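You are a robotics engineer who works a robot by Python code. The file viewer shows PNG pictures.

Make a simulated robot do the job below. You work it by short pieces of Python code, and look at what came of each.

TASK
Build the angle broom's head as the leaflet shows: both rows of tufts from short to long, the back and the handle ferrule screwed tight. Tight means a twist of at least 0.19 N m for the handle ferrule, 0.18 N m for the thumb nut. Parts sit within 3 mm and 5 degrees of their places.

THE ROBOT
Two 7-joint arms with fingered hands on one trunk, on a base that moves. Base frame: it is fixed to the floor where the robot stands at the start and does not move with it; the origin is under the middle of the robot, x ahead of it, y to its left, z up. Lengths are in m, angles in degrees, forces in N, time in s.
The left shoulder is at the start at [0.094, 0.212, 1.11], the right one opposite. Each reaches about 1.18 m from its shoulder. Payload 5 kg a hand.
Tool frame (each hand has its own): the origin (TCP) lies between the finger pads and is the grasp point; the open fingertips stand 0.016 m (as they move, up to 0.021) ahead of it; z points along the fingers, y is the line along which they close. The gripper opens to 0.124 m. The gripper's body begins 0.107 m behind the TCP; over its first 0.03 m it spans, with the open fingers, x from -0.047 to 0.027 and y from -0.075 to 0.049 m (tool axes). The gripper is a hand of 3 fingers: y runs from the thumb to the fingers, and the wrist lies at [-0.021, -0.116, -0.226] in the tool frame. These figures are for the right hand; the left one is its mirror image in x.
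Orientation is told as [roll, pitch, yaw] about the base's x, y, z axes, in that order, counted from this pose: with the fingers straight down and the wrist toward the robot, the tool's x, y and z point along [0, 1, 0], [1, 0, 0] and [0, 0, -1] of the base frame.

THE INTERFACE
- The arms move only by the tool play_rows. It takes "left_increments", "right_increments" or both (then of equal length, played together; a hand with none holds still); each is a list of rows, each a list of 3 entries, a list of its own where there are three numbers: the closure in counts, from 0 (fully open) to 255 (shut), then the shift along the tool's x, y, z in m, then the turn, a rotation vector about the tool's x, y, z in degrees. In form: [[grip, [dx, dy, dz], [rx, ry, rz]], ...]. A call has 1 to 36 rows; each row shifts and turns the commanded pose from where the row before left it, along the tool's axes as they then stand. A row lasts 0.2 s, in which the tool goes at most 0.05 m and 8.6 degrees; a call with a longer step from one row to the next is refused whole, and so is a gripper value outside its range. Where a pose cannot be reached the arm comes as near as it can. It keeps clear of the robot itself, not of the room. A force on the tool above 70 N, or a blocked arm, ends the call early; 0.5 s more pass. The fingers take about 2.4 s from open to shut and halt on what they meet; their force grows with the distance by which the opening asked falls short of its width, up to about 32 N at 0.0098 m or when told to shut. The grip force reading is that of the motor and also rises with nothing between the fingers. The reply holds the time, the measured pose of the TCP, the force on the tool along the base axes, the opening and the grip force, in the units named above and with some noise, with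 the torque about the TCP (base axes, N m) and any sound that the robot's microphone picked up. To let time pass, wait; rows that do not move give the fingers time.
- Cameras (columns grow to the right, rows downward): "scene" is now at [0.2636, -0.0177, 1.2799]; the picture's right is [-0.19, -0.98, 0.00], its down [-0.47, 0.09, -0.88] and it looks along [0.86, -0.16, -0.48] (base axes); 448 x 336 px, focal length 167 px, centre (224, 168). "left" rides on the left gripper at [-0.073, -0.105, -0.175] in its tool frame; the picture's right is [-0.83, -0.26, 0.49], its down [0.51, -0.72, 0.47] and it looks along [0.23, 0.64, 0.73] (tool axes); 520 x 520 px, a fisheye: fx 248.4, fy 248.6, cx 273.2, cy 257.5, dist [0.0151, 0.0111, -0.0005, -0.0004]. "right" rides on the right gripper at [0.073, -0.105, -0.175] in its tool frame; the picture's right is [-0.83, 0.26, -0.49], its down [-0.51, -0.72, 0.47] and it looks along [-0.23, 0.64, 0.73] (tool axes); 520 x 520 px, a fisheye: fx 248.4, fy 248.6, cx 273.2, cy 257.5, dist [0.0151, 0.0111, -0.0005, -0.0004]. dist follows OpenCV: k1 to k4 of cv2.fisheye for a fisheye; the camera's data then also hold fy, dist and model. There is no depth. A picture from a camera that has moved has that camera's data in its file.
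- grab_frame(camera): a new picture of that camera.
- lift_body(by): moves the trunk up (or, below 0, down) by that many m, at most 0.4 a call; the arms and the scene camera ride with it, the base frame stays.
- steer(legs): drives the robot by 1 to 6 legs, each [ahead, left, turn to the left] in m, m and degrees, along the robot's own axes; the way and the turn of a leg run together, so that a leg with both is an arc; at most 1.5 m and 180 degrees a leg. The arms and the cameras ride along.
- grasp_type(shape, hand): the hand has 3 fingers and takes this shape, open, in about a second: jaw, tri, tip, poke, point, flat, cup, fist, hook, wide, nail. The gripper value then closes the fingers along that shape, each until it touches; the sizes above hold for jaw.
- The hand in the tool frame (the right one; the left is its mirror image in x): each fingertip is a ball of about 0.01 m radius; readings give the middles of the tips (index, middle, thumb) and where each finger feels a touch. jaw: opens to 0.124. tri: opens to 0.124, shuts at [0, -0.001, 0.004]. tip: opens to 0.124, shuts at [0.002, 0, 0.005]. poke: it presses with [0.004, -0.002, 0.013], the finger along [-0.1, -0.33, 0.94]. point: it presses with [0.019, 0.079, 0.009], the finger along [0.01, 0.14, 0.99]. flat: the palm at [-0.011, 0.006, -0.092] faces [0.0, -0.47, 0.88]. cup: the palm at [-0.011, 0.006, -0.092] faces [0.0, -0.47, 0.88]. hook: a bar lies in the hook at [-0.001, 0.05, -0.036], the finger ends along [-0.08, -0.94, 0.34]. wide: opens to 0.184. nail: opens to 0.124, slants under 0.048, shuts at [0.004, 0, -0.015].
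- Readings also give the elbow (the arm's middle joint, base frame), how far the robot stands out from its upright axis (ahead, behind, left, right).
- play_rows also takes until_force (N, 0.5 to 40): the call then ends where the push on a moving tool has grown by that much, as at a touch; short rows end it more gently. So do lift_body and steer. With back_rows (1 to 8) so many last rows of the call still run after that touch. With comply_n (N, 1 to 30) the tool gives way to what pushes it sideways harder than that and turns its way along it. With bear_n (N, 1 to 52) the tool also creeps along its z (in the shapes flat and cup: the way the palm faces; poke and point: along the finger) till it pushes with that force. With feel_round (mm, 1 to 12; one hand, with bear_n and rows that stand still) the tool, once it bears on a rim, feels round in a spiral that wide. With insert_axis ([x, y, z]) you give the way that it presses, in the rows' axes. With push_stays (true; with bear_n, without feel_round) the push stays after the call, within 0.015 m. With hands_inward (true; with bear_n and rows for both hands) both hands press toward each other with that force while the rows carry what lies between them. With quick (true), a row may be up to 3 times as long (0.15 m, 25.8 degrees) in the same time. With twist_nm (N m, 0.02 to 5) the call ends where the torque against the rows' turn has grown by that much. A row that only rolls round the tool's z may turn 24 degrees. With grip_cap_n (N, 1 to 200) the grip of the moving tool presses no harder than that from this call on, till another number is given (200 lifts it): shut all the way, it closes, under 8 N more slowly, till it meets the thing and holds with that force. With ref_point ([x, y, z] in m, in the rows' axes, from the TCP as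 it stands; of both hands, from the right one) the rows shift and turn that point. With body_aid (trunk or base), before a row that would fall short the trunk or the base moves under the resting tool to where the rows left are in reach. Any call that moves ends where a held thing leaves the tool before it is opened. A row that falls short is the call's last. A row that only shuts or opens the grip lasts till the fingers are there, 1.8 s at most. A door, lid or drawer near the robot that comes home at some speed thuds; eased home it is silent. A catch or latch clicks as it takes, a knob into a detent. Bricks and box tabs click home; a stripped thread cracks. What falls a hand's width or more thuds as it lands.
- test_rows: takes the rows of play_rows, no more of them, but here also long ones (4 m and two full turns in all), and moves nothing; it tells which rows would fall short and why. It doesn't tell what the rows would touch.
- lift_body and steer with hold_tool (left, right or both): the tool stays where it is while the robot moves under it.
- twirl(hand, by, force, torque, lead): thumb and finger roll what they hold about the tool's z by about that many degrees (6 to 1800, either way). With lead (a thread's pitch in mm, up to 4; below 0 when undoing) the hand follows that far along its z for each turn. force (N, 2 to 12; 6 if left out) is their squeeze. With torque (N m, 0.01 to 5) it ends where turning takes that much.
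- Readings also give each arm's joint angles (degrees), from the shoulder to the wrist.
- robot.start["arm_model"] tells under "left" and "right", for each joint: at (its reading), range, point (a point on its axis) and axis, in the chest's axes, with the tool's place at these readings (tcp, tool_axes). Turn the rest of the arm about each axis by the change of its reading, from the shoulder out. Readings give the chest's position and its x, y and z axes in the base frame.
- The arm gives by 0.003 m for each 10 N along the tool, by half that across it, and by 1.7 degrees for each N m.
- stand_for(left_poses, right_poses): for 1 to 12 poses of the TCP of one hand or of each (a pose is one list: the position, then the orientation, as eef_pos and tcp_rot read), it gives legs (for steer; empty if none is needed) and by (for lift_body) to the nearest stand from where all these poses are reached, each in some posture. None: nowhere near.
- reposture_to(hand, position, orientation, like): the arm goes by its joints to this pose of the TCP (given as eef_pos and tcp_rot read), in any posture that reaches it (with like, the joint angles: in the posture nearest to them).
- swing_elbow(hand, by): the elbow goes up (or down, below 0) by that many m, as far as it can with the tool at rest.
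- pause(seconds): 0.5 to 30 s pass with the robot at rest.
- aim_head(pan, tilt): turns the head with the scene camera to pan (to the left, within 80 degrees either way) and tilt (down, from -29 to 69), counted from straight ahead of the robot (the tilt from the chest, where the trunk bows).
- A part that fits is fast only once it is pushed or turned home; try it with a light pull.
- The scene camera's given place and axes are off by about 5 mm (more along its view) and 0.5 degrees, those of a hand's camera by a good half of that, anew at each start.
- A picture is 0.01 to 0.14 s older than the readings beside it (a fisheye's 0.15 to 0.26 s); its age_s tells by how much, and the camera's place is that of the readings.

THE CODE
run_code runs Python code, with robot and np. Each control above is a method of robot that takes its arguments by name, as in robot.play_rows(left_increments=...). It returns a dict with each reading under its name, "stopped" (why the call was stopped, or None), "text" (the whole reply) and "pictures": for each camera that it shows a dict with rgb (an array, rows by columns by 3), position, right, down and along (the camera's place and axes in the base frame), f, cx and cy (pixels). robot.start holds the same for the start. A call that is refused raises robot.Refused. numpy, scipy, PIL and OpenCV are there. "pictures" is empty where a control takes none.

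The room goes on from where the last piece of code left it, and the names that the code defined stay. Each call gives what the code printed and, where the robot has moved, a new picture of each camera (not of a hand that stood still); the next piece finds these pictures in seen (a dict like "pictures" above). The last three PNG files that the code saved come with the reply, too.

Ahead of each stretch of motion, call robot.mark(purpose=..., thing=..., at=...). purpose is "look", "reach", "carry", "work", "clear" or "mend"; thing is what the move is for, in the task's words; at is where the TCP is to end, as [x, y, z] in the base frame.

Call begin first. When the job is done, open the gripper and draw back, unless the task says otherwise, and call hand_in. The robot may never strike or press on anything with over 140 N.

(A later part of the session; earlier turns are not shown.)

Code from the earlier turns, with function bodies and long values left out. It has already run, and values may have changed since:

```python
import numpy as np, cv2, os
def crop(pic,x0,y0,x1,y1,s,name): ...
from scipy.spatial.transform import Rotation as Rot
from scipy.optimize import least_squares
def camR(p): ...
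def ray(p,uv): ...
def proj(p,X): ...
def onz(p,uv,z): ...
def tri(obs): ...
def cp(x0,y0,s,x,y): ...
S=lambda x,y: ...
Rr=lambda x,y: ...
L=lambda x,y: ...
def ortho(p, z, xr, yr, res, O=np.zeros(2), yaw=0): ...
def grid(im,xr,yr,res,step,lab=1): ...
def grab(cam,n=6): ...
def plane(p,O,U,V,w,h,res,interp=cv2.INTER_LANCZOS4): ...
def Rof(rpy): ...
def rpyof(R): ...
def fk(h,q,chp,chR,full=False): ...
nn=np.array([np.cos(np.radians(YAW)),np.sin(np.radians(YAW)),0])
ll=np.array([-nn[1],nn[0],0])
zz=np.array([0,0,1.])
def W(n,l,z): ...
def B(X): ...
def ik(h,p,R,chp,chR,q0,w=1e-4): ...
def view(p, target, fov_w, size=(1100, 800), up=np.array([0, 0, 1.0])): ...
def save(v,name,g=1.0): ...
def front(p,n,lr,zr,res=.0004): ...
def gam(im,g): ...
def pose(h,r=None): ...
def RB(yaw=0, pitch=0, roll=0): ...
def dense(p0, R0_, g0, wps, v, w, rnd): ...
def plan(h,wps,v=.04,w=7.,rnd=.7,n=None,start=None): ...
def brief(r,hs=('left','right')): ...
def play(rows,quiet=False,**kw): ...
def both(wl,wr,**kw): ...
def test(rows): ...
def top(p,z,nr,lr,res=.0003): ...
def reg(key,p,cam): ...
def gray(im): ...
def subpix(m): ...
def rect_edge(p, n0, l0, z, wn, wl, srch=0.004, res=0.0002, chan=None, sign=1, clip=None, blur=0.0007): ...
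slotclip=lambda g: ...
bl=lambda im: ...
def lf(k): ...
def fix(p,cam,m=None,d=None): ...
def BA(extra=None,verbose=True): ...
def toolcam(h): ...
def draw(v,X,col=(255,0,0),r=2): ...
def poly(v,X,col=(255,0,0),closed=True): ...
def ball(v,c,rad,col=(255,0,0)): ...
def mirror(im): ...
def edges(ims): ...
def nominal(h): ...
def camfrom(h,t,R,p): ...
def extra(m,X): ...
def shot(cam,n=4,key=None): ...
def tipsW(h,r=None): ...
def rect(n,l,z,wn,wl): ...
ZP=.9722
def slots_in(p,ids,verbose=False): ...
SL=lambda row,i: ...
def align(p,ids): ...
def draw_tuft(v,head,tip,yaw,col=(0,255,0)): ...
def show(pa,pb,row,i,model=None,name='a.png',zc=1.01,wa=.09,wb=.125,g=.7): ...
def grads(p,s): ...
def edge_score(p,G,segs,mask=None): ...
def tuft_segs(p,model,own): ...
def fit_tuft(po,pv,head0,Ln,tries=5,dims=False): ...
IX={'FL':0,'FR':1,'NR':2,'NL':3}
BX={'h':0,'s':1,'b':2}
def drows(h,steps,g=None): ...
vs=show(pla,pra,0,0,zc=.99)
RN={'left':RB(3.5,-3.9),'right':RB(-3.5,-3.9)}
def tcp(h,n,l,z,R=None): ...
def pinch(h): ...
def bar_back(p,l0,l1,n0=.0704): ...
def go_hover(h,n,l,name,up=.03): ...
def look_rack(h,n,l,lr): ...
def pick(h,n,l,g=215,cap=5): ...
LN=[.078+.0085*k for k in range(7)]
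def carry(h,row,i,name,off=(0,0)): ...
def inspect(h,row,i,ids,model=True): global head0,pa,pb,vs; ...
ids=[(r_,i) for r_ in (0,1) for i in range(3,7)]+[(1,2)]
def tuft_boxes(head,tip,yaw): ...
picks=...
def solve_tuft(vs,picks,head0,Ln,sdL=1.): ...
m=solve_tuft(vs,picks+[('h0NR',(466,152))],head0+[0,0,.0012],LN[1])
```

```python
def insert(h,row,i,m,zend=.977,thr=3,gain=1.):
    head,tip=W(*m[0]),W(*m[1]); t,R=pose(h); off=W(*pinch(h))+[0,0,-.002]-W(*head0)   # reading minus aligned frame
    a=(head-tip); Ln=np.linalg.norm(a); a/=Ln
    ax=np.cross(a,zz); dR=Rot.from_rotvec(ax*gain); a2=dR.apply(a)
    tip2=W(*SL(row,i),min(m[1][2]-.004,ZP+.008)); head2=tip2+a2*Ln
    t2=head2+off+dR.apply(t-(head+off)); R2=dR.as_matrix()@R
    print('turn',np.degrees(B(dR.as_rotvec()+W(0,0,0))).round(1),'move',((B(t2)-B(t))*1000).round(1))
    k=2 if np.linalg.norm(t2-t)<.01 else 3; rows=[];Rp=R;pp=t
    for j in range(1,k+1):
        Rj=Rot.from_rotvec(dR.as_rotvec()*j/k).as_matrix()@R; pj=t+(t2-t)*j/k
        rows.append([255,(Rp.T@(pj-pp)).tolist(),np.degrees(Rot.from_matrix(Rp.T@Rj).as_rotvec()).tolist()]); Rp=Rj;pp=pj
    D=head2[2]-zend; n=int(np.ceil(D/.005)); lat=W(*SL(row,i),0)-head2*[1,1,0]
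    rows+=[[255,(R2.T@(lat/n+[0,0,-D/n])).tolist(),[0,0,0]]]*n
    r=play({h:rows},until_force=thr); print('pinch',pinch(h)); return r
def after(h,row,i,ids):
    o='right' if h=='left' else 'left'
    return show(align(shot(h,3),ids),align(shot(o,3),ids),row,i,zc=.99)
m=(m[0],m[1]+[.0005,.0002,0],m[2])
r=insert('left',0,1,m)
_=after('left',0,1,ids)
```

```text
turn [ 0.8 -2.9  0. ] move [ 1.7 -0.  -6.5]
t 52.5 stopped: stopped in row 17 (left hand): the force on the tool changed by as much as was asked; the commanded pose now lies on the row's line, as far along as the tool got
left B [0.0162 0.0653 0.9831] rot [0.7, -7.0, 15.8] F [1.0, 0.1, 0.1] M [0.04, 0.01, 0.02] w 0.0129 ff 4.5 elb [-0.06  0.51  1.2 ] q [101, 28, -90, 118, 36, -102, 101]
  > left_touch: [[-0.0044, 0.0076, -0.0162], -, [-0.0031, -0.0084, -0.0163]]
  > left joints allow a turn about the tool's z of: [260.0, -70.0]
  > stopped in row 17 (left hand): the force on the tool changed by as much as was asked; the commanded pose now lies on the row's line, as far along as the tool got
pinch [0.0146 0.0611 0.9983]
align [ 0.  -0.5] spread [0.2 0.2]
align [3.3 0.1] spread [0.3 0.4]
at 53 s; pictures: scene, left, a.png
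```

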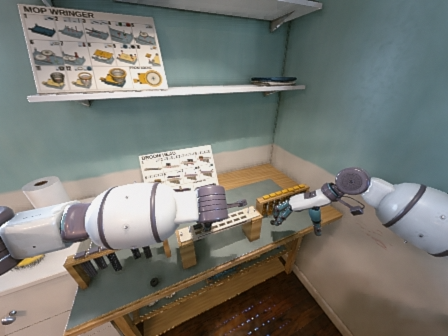

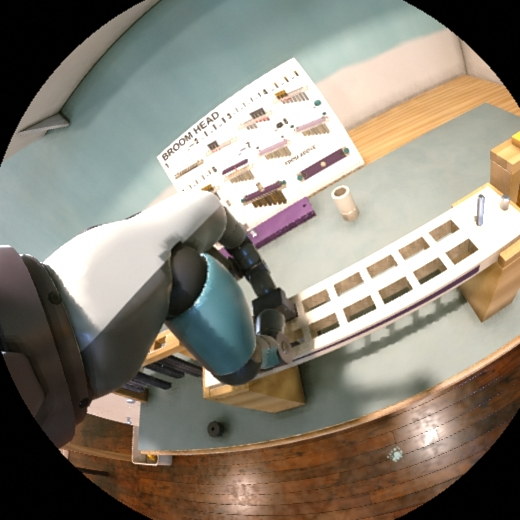

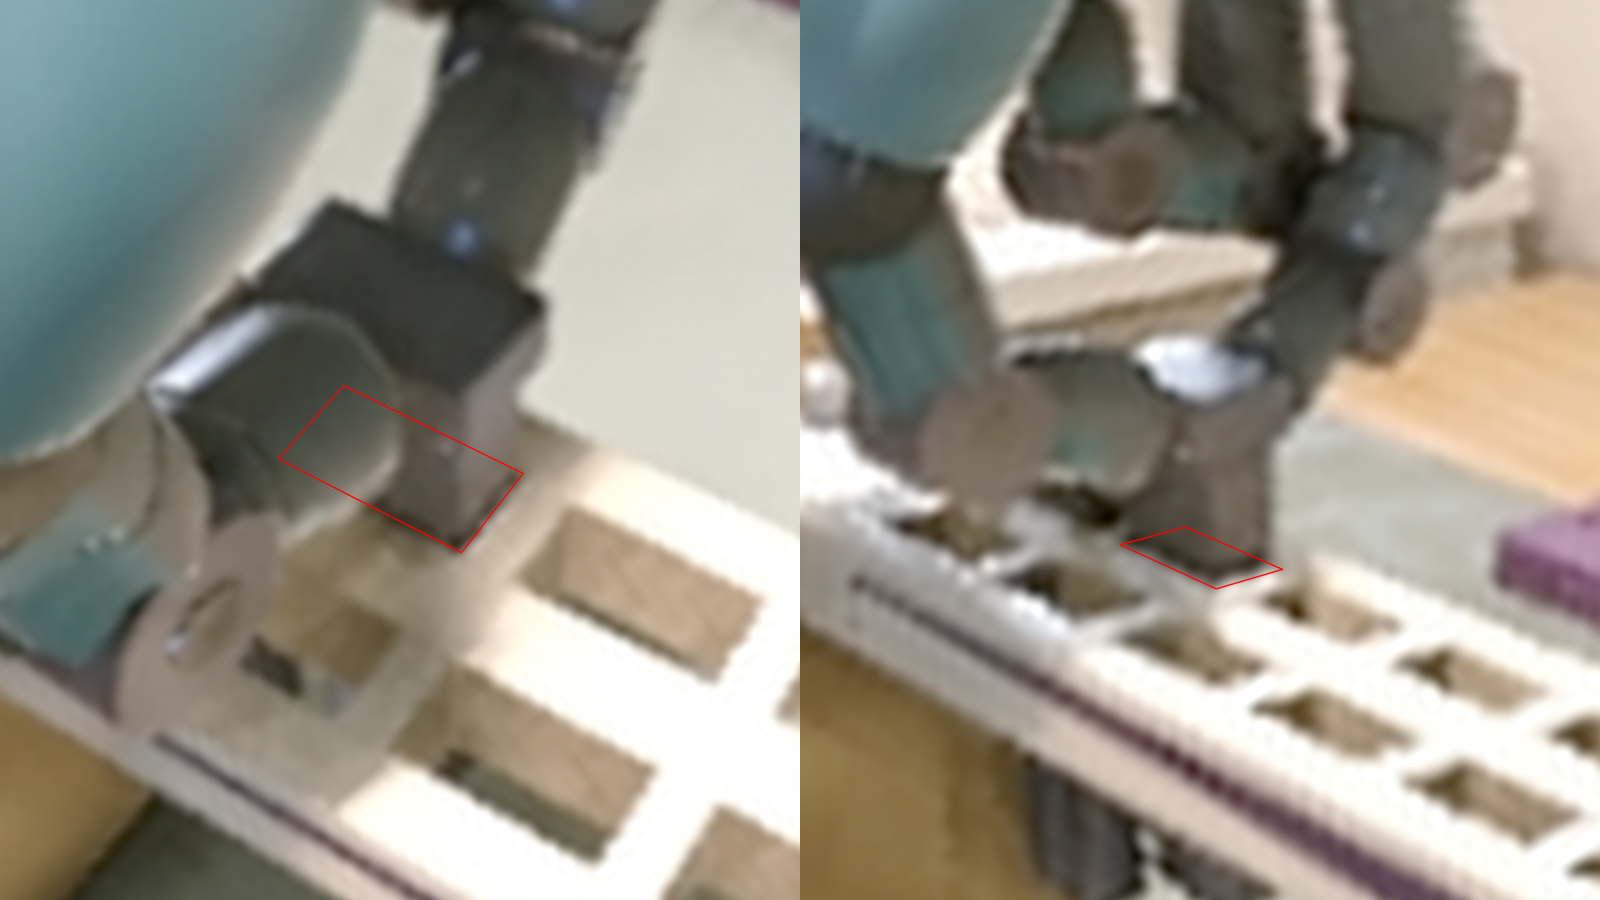

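```python
pa=align(shot('left',10),ids); pb=align(shot('right',10),ids)
vs=[view(pa,W(*SL(0,1),.982),.05,(800,900)),view(pb,W(*SL(0,1),.985),.06,(800,900))]
out=[]
for v in vs:
    v=dict(v); im=v['rgb'].astype(float); v['rgb']=np.clip((im-30)*2.0,0,255).astype(np.uint8)
    for c in rect(*SL(0,1),ZP,.0133,.0245): draw(v,c,r=3)
    out.append(v['rgb'])
save(np.hstack(out),'a.png')
```

```text
align [ 0.  -0.5] spread [0.2 0.2]
align [3.3 0.2] spread [0.4 0.4]
at 53 s; pictures: a.png
```

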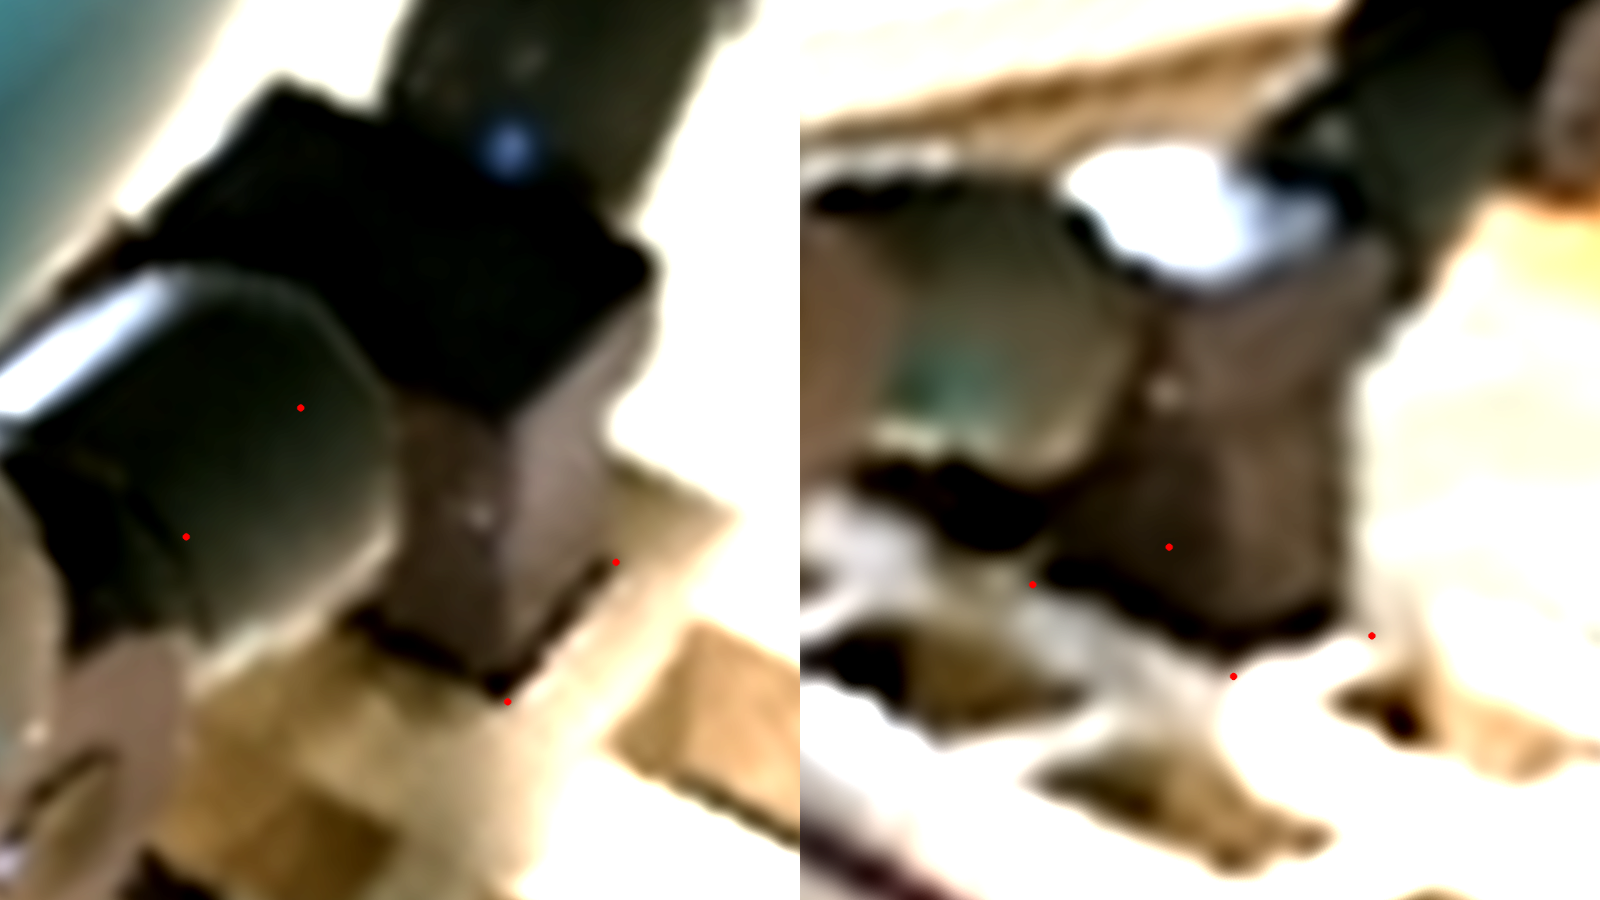

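```python
r=play({'left':drows('left',[(-.0008,-.0006,-.001)]+[(0,0,-.003)]*2+[(0,0,-.004)]*4)},until_force=3.5); print(pinch('left'))
_=after('left',0,1,ids)
```

```text
t 53.9 stopped: stopped in row 4 (left hand): the force on the tool changed by as much as was asked; the commanded pose now lies on the row's line, as far along as the tool got
left B [0.0167 0.0663 0.9816] rot [0.7, -7.0, 15.8] F [0.5, 0.6, 1.3] M [0.0, 0.0, 0.02] w 0.013 ff 4.7 elb [-0.06  0.52  1.2 ] q [101, 28, -90, 118, 35, -101, 101]
  > left_touch: [[-0.0053, 0.0078, -0.0152], -, [-0.0032, -0.0094, -0.0161]]
  > left joints allow a turn about the tool's z of: [260.0, -70.0]
  > stopped in row 4 (left hand): the force on the tool changed by as much as was asked; the commanded pose now lies on the row's line, as far along as the tool got
[0.0151 0.062  0.9968]
align [ 0.8 -0.3] spread [0.3 0.2]
align [3.7 0.8] spread [0.3 0.6]
at 54 s; pictures: scene, left, a.png
```

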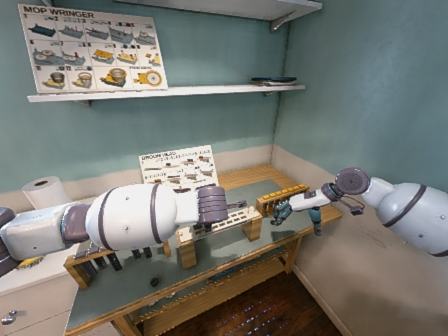

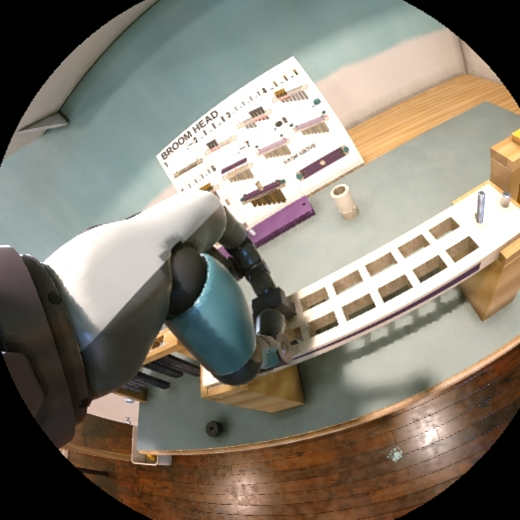

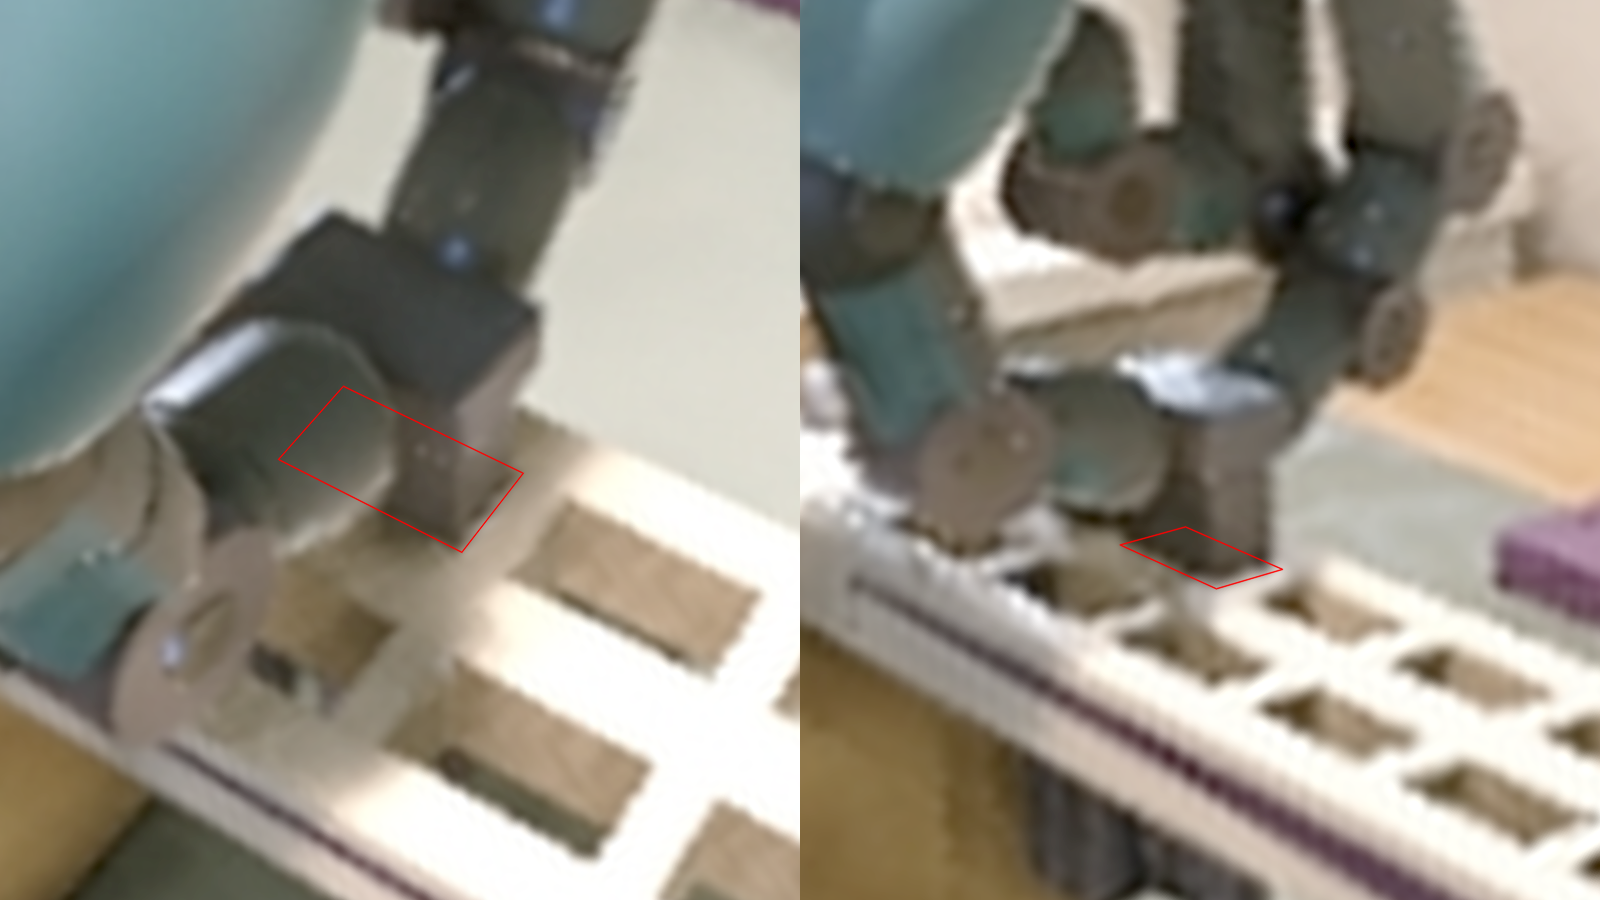

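```python
pa=align(shot('left',12),ids)
nr=(-.005,.035);lr=(.035,.095)
def enh(im,lo=20,k=2.2): return np.clip((im.astype(float)-lo)*k,0,255).astype(np.uint8)
save(np.hstack([grid(enh(top(pa,z,nr,lr,.00008)),nr,lr,.00008,.005) for z in (.998,ZP)]),'a.png'); print(SL(0,1),B(pa['position']))
```

```text
align [ 0.8 -0.3] spread [0.4 0.2]
(0.014410000000000001, 0.062200000000000005) [-0.1032 -0.0132  1.1416]
at 54 s; pictures: a.png
```

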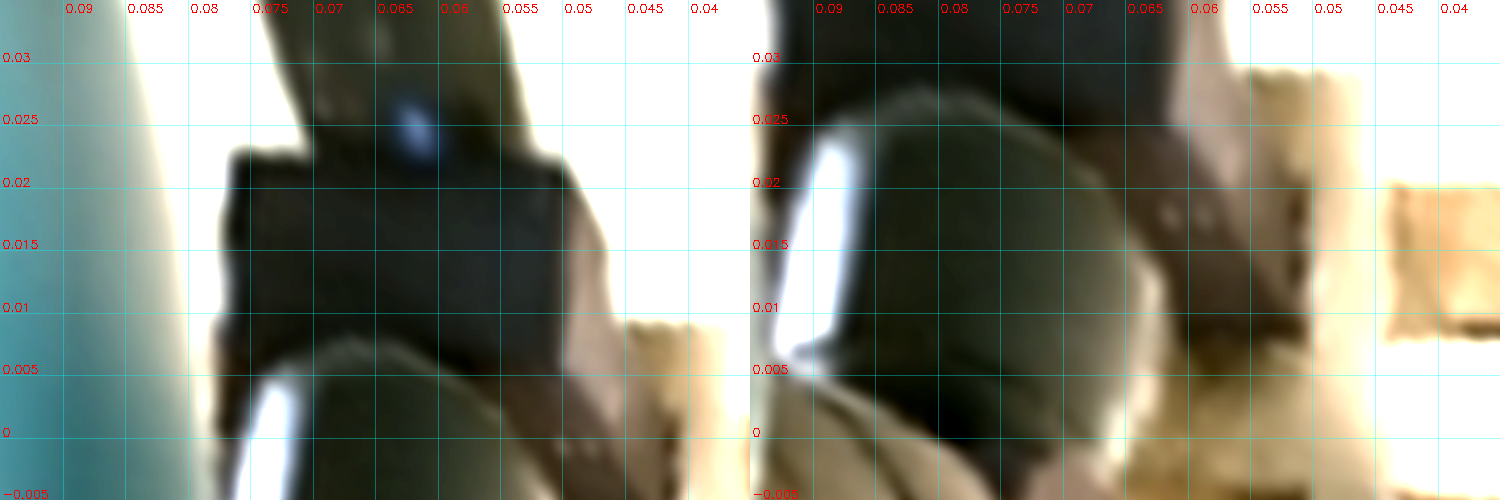

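```python
rows=drows('left',[(0,-.0016,.001),(0,0,-.002),(0,0,-.003),(0,0,-.004),(0,0,-.004),(0,0,-.004),(0,0,-.004),(0,0,-.004)]); rows[0][2]=[0,0,-2.]
r=play({'left':rows},until_force=3.5); print(pinch('left'))
_=after('left',0,1,ids)
```

```text
t 55.2 stopped: stopped in row 4 (left hand): the force on the tool changed by as much as was asked; the commanded pose now lies on the row's line, as far along as the tool got
left B [0.0164 0.0622 0.9814] rot [0.6, -7.0, 17.6] F [0.2, 0.4, -0.1] M [-0.01, 0.03, -0.02] w 0.0121 ff 5.3 elb [-0.06  0.5   1.19] q [100, 26, -90, 117, 35, -103, 102]
  > left_touch: [[-0.0047, 0.0081, -0.0153], -, [-0.0039, -0.0087, -0.0157]]
  > left joints allow a turn about the tool's z of: [270.0, -70.0]
  > stopped in row 4 (left hand): the force on the tool changed by as much as was asked; the commanded pose now lies on the row's line, as far along as the tool got
[0.015  0.0579 0.9966]
align [ 0.5 -1.3] spread [0.3 0.1]
align [3.2 0.1] spread [0.5 0.7]
at 55 s; pictures: scene, left, a.png
```

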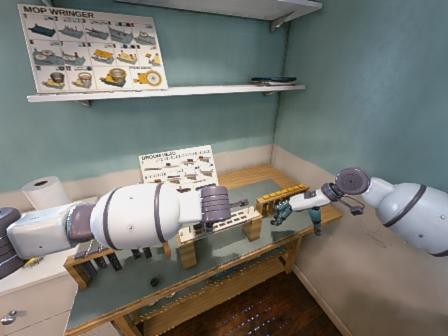

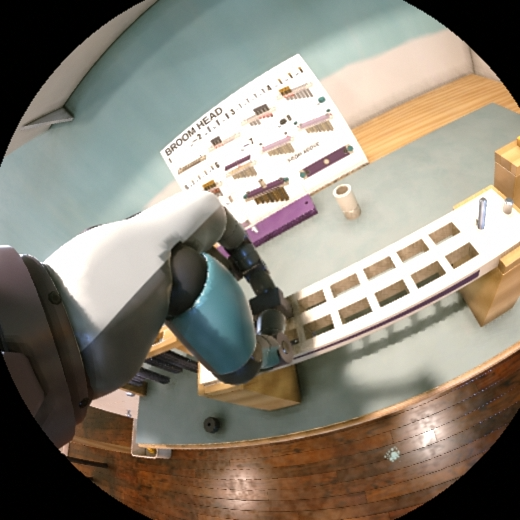

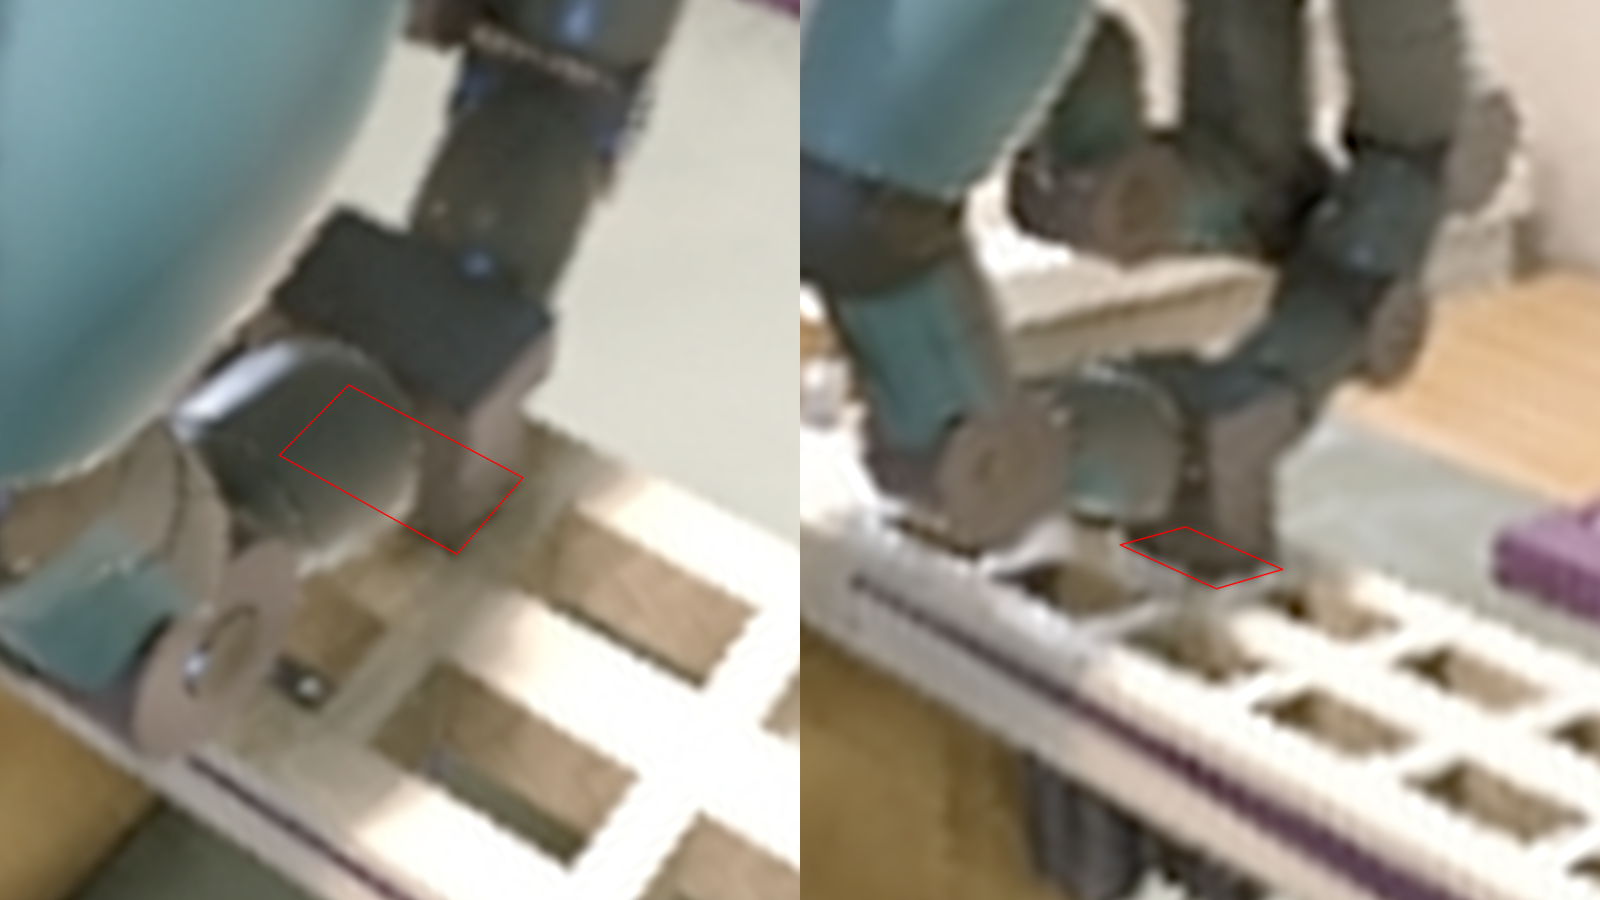

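```python
pa=align(shot('left',12),ids); pb=align(shot('right',12),ids)
save(np.hstack([grid(enh(top(pa,z,nr,lr,.00008)),nr,lr,.00008,.005) for z in (.998,ZP)]),'a.png')
v=view(pb,W(*SL(0,1),.955),.12,(900,1000)); v['rgb']=gam(v['rgb'],.6); draw_tuft(v,(*SL(0,1),.998),(*SL(0,1),.998-LN[1]),0); draw_tuft(v,(*SL(0,0),.9802),(*SL(0,0),.9802-LN[0]),0,(255,0,0)); save(v,'b.png')
```

```text
align [ 0.5 -1.3] spread [0.3 0.2]
align [3.2 0.4] spread [0.6 0.8]
at 55 s; pictures: a.png, b.png
```

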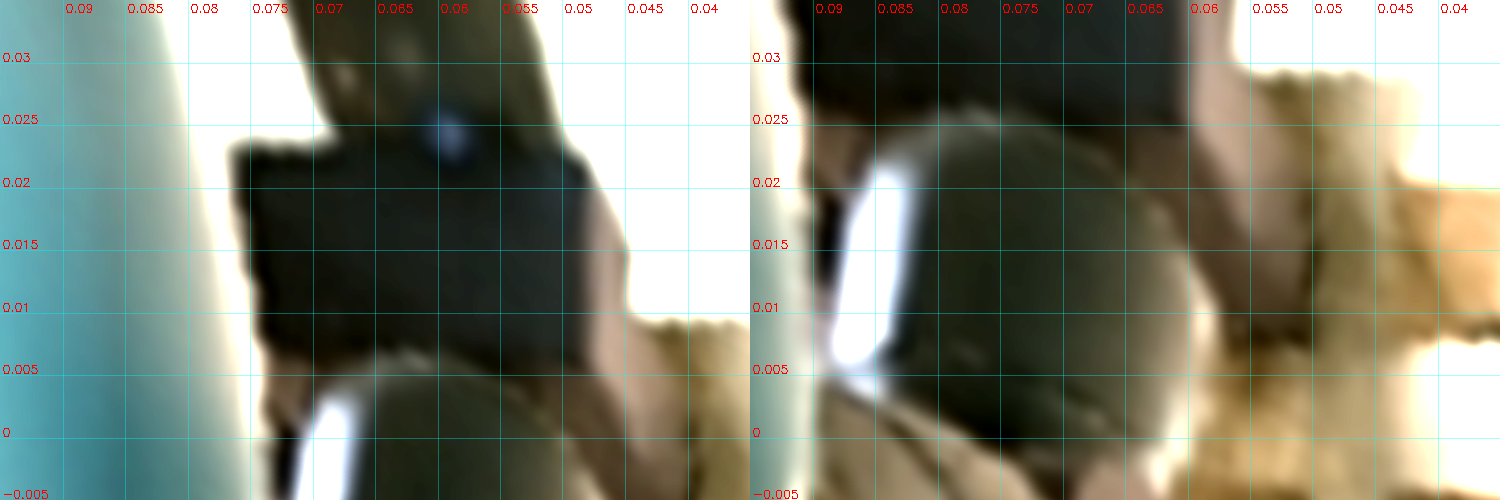

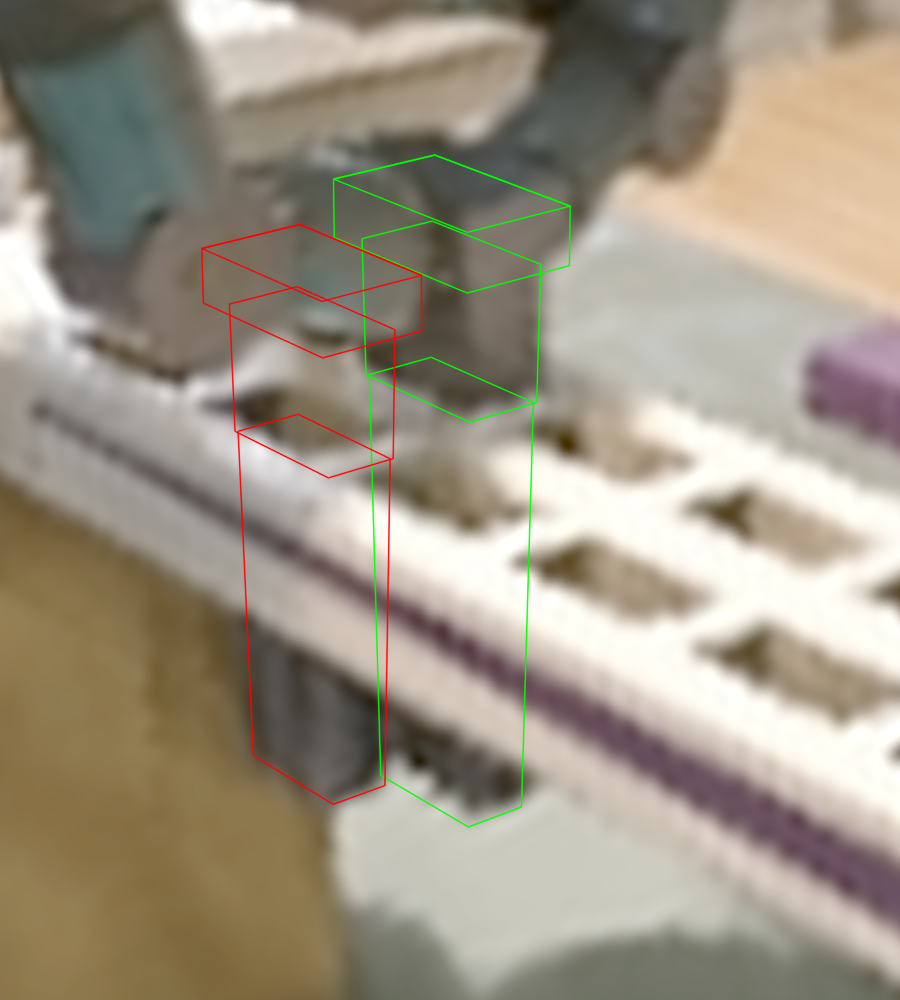

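```python
r=play({'left':[[213,[0,0,0],[0,0,0]]]})
_=after('left',0,1,ids)
```

```text
t 56.7 stopped: None
left B [0.0167 0.0624 0.9815] rot [0.6, -7.0, 17.6] F [-0.4, 0.5, 0.0] M [-0.02, -0.02, 0.02] w 0.0207 ff 0.0 elb [-0.07  0.51  1.19] q [100, 26, -90, 117, 35, -103, 102]
  > left joints allow a turn about the tool's z of: [270.0, -70.0]
align [ 0.4 -1.4] spread [0.3 0.1]
align [ 3.1 -0.5] spread [0.4 0.7]
at 57 s; pictures: scene, left, a.png
```

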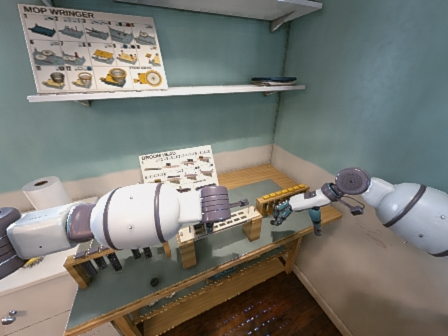

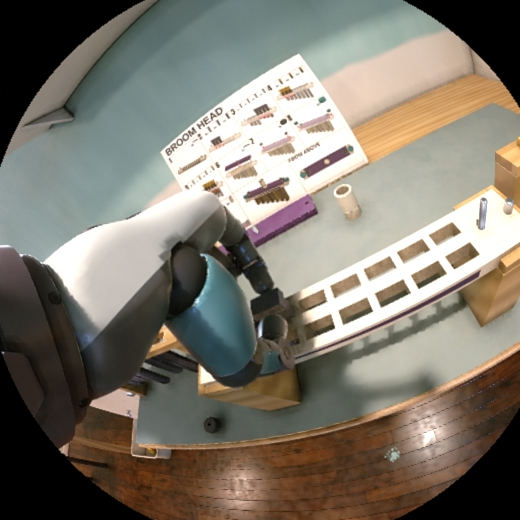

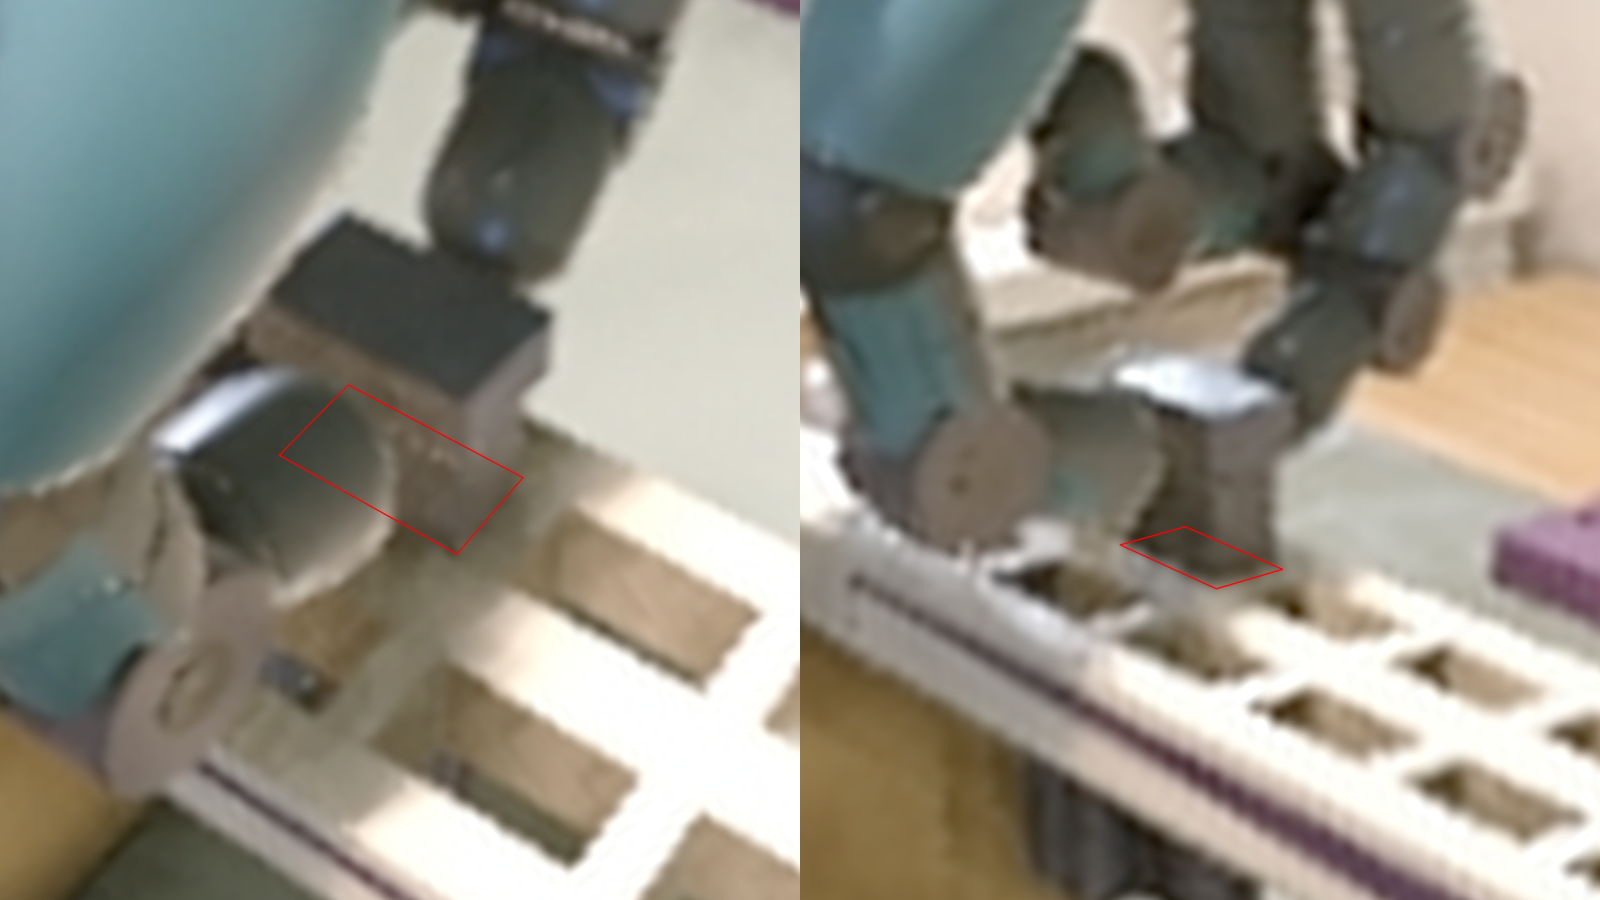

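```python
pa=align(shot('left',16),ids); pb=align(shot('right',12),ids)
save(np.hstack([grid(enh(top(pa,z,nr,lr,.00008),30,2.6),nr,lr,.00008,.005) for z in (.998,ZP)]),'a.png')
v=view(pb,W(*SL(0,1),.955),.12,(900,1000)); v['rgb']=gam(v['rgb'],.6); draw_tuft(v,(*SL(0,1),.998),(*SL(0,1),.998-LN[1]),0)
v2=view(pa,W(*SL(0,1),.98),.06,(800,1000)); v2['rgb']=enh(v2['rgb'],30,2.6)
for bx in tuft_boxes((*SL(0,1),.998),(*SL(0,1),.998-LN[1]),0): draw(v2,bx.reshape(-1,3),r=2)
save(np.hstack([v['rgb'],v2['rgb']]),'b.png')
```

```text
align [ 0.4 -1.4] spread [0.3 0.1]
align [ 3.1 -0.5] spread [0.5 0.8]
at 57 s; pictures: a.png, b.png
```

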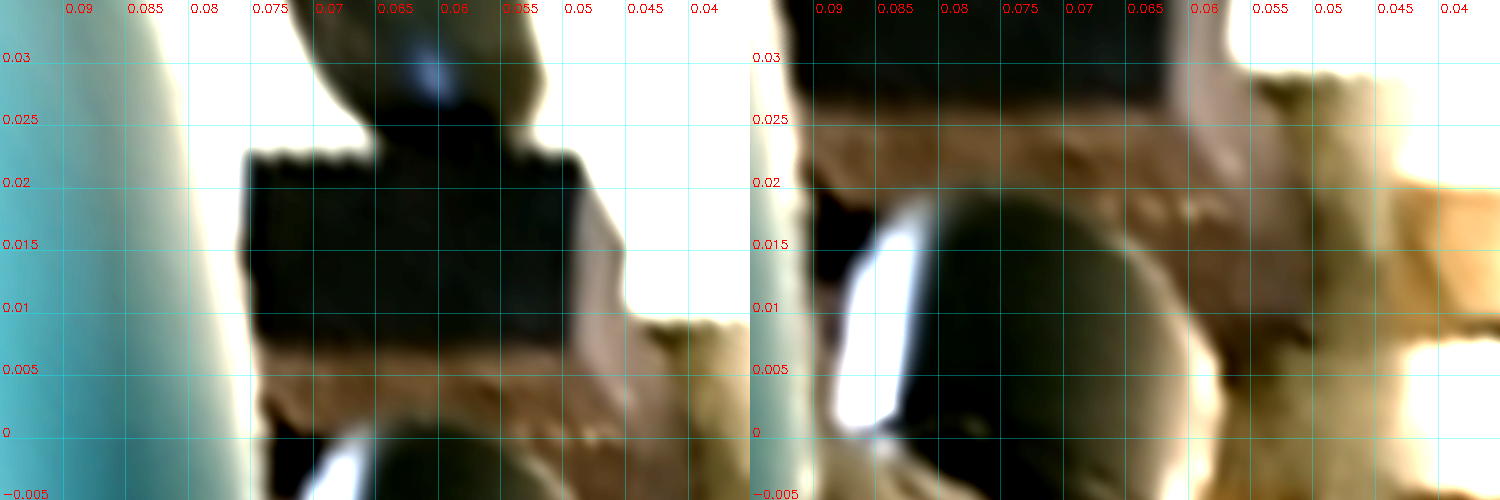

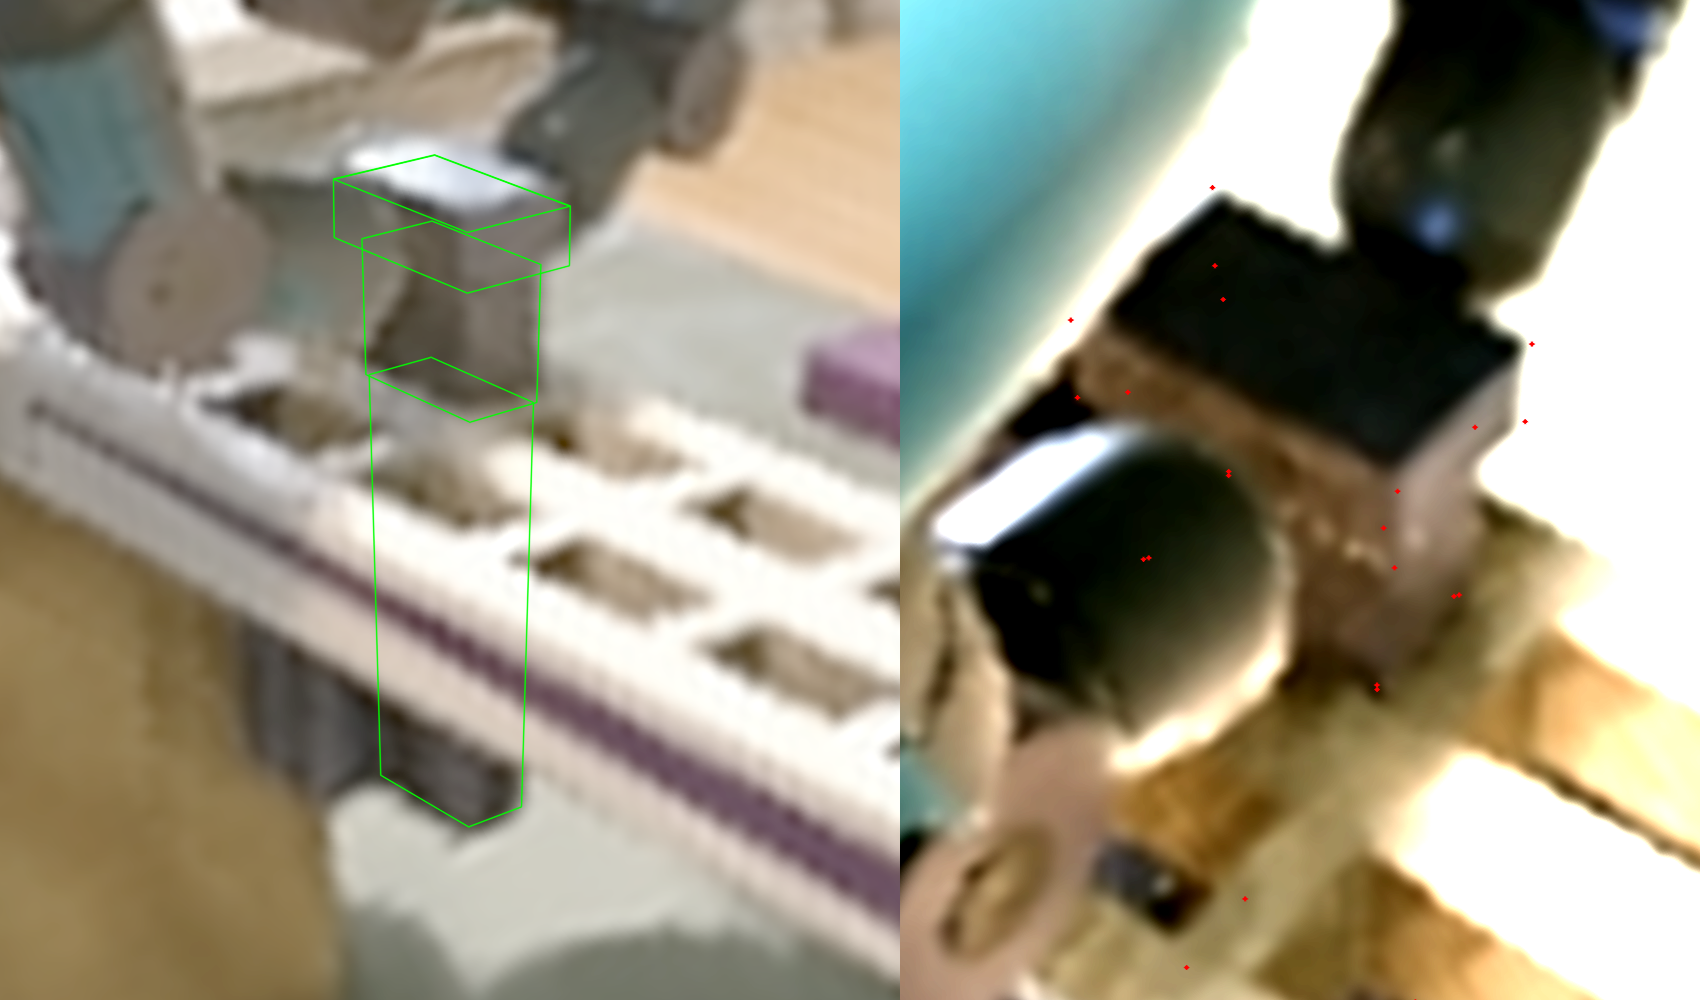

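```python
robot.mark(purpose='work',thing='grey tuft 2',at=tcp('left',*SL(0,1),.982).tolist())
r=play({'left':drows('left',[(0,.002,.003)],213)+[[255,[0,0,0],[0,0,0]]]},grip_cap_n=14); print(pinch('left'))
r=play({'left':drows('left',[(0,0,-.003)]*8)},until_force=12); print(pinch('left'))
_=after('left',0,1,ids)
```

```text
t 58.2 stopped: None
left B [0.0169 0.0656 0.9837] rot [0.6, -6.9, 17.5] F [0.4, 0.3, -0.6] M [-0.01, 0.01, -0.01] w 0.0124 ff 14.0 elb [-0.06  0.51  1.2 ] q [100, 27, -89, 117, 36, -103, 102]
  > left_touch: [[-0.0049, 0.0089, -0.0142], -, [-0.0032, -0.0095, -0.0173]]
  > left joints allow a turn about the tool's z of: [270.0, -70.0]
[0.0154 0.0613 0.9989]
t 60.5 stopped: stopped in row 8 (left hand): the force on the tool changed by as much as was asked; the commanded pose now lies on the row's line, as far along as the tool got
left B [0.0166 0.0657 0.967 ] rot [0.4, -6.8, 17.7] F [0.6, -0.2, 3.3] M [-0.06, 0.02, 0.04] w 0.0124 ff 14.1 elb [-0.07  0.51  1.18] q [99, 27, -90, 117, 34, -102, 102]
  > left_touch: [[-0.0053, 0.0089, -0.0155], -, [-0.0036, -0.0097, -0.0147]]
  > left joints allow a turn about the tool's z of: [270.0, -70.0]
  > stopped in row 8 (left hand): the force on the tool changed by as much as was asked; the commanded pose now lies on the row's line, as far along as the tool got
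[0.0152 0.0614 0.9823]
align [ 1.3 -0.6] spread [0.3 0.2]
align [3.1 0.3] spread [0.5 0.8]
at 60 s; pictures: scene, left, a.png
```

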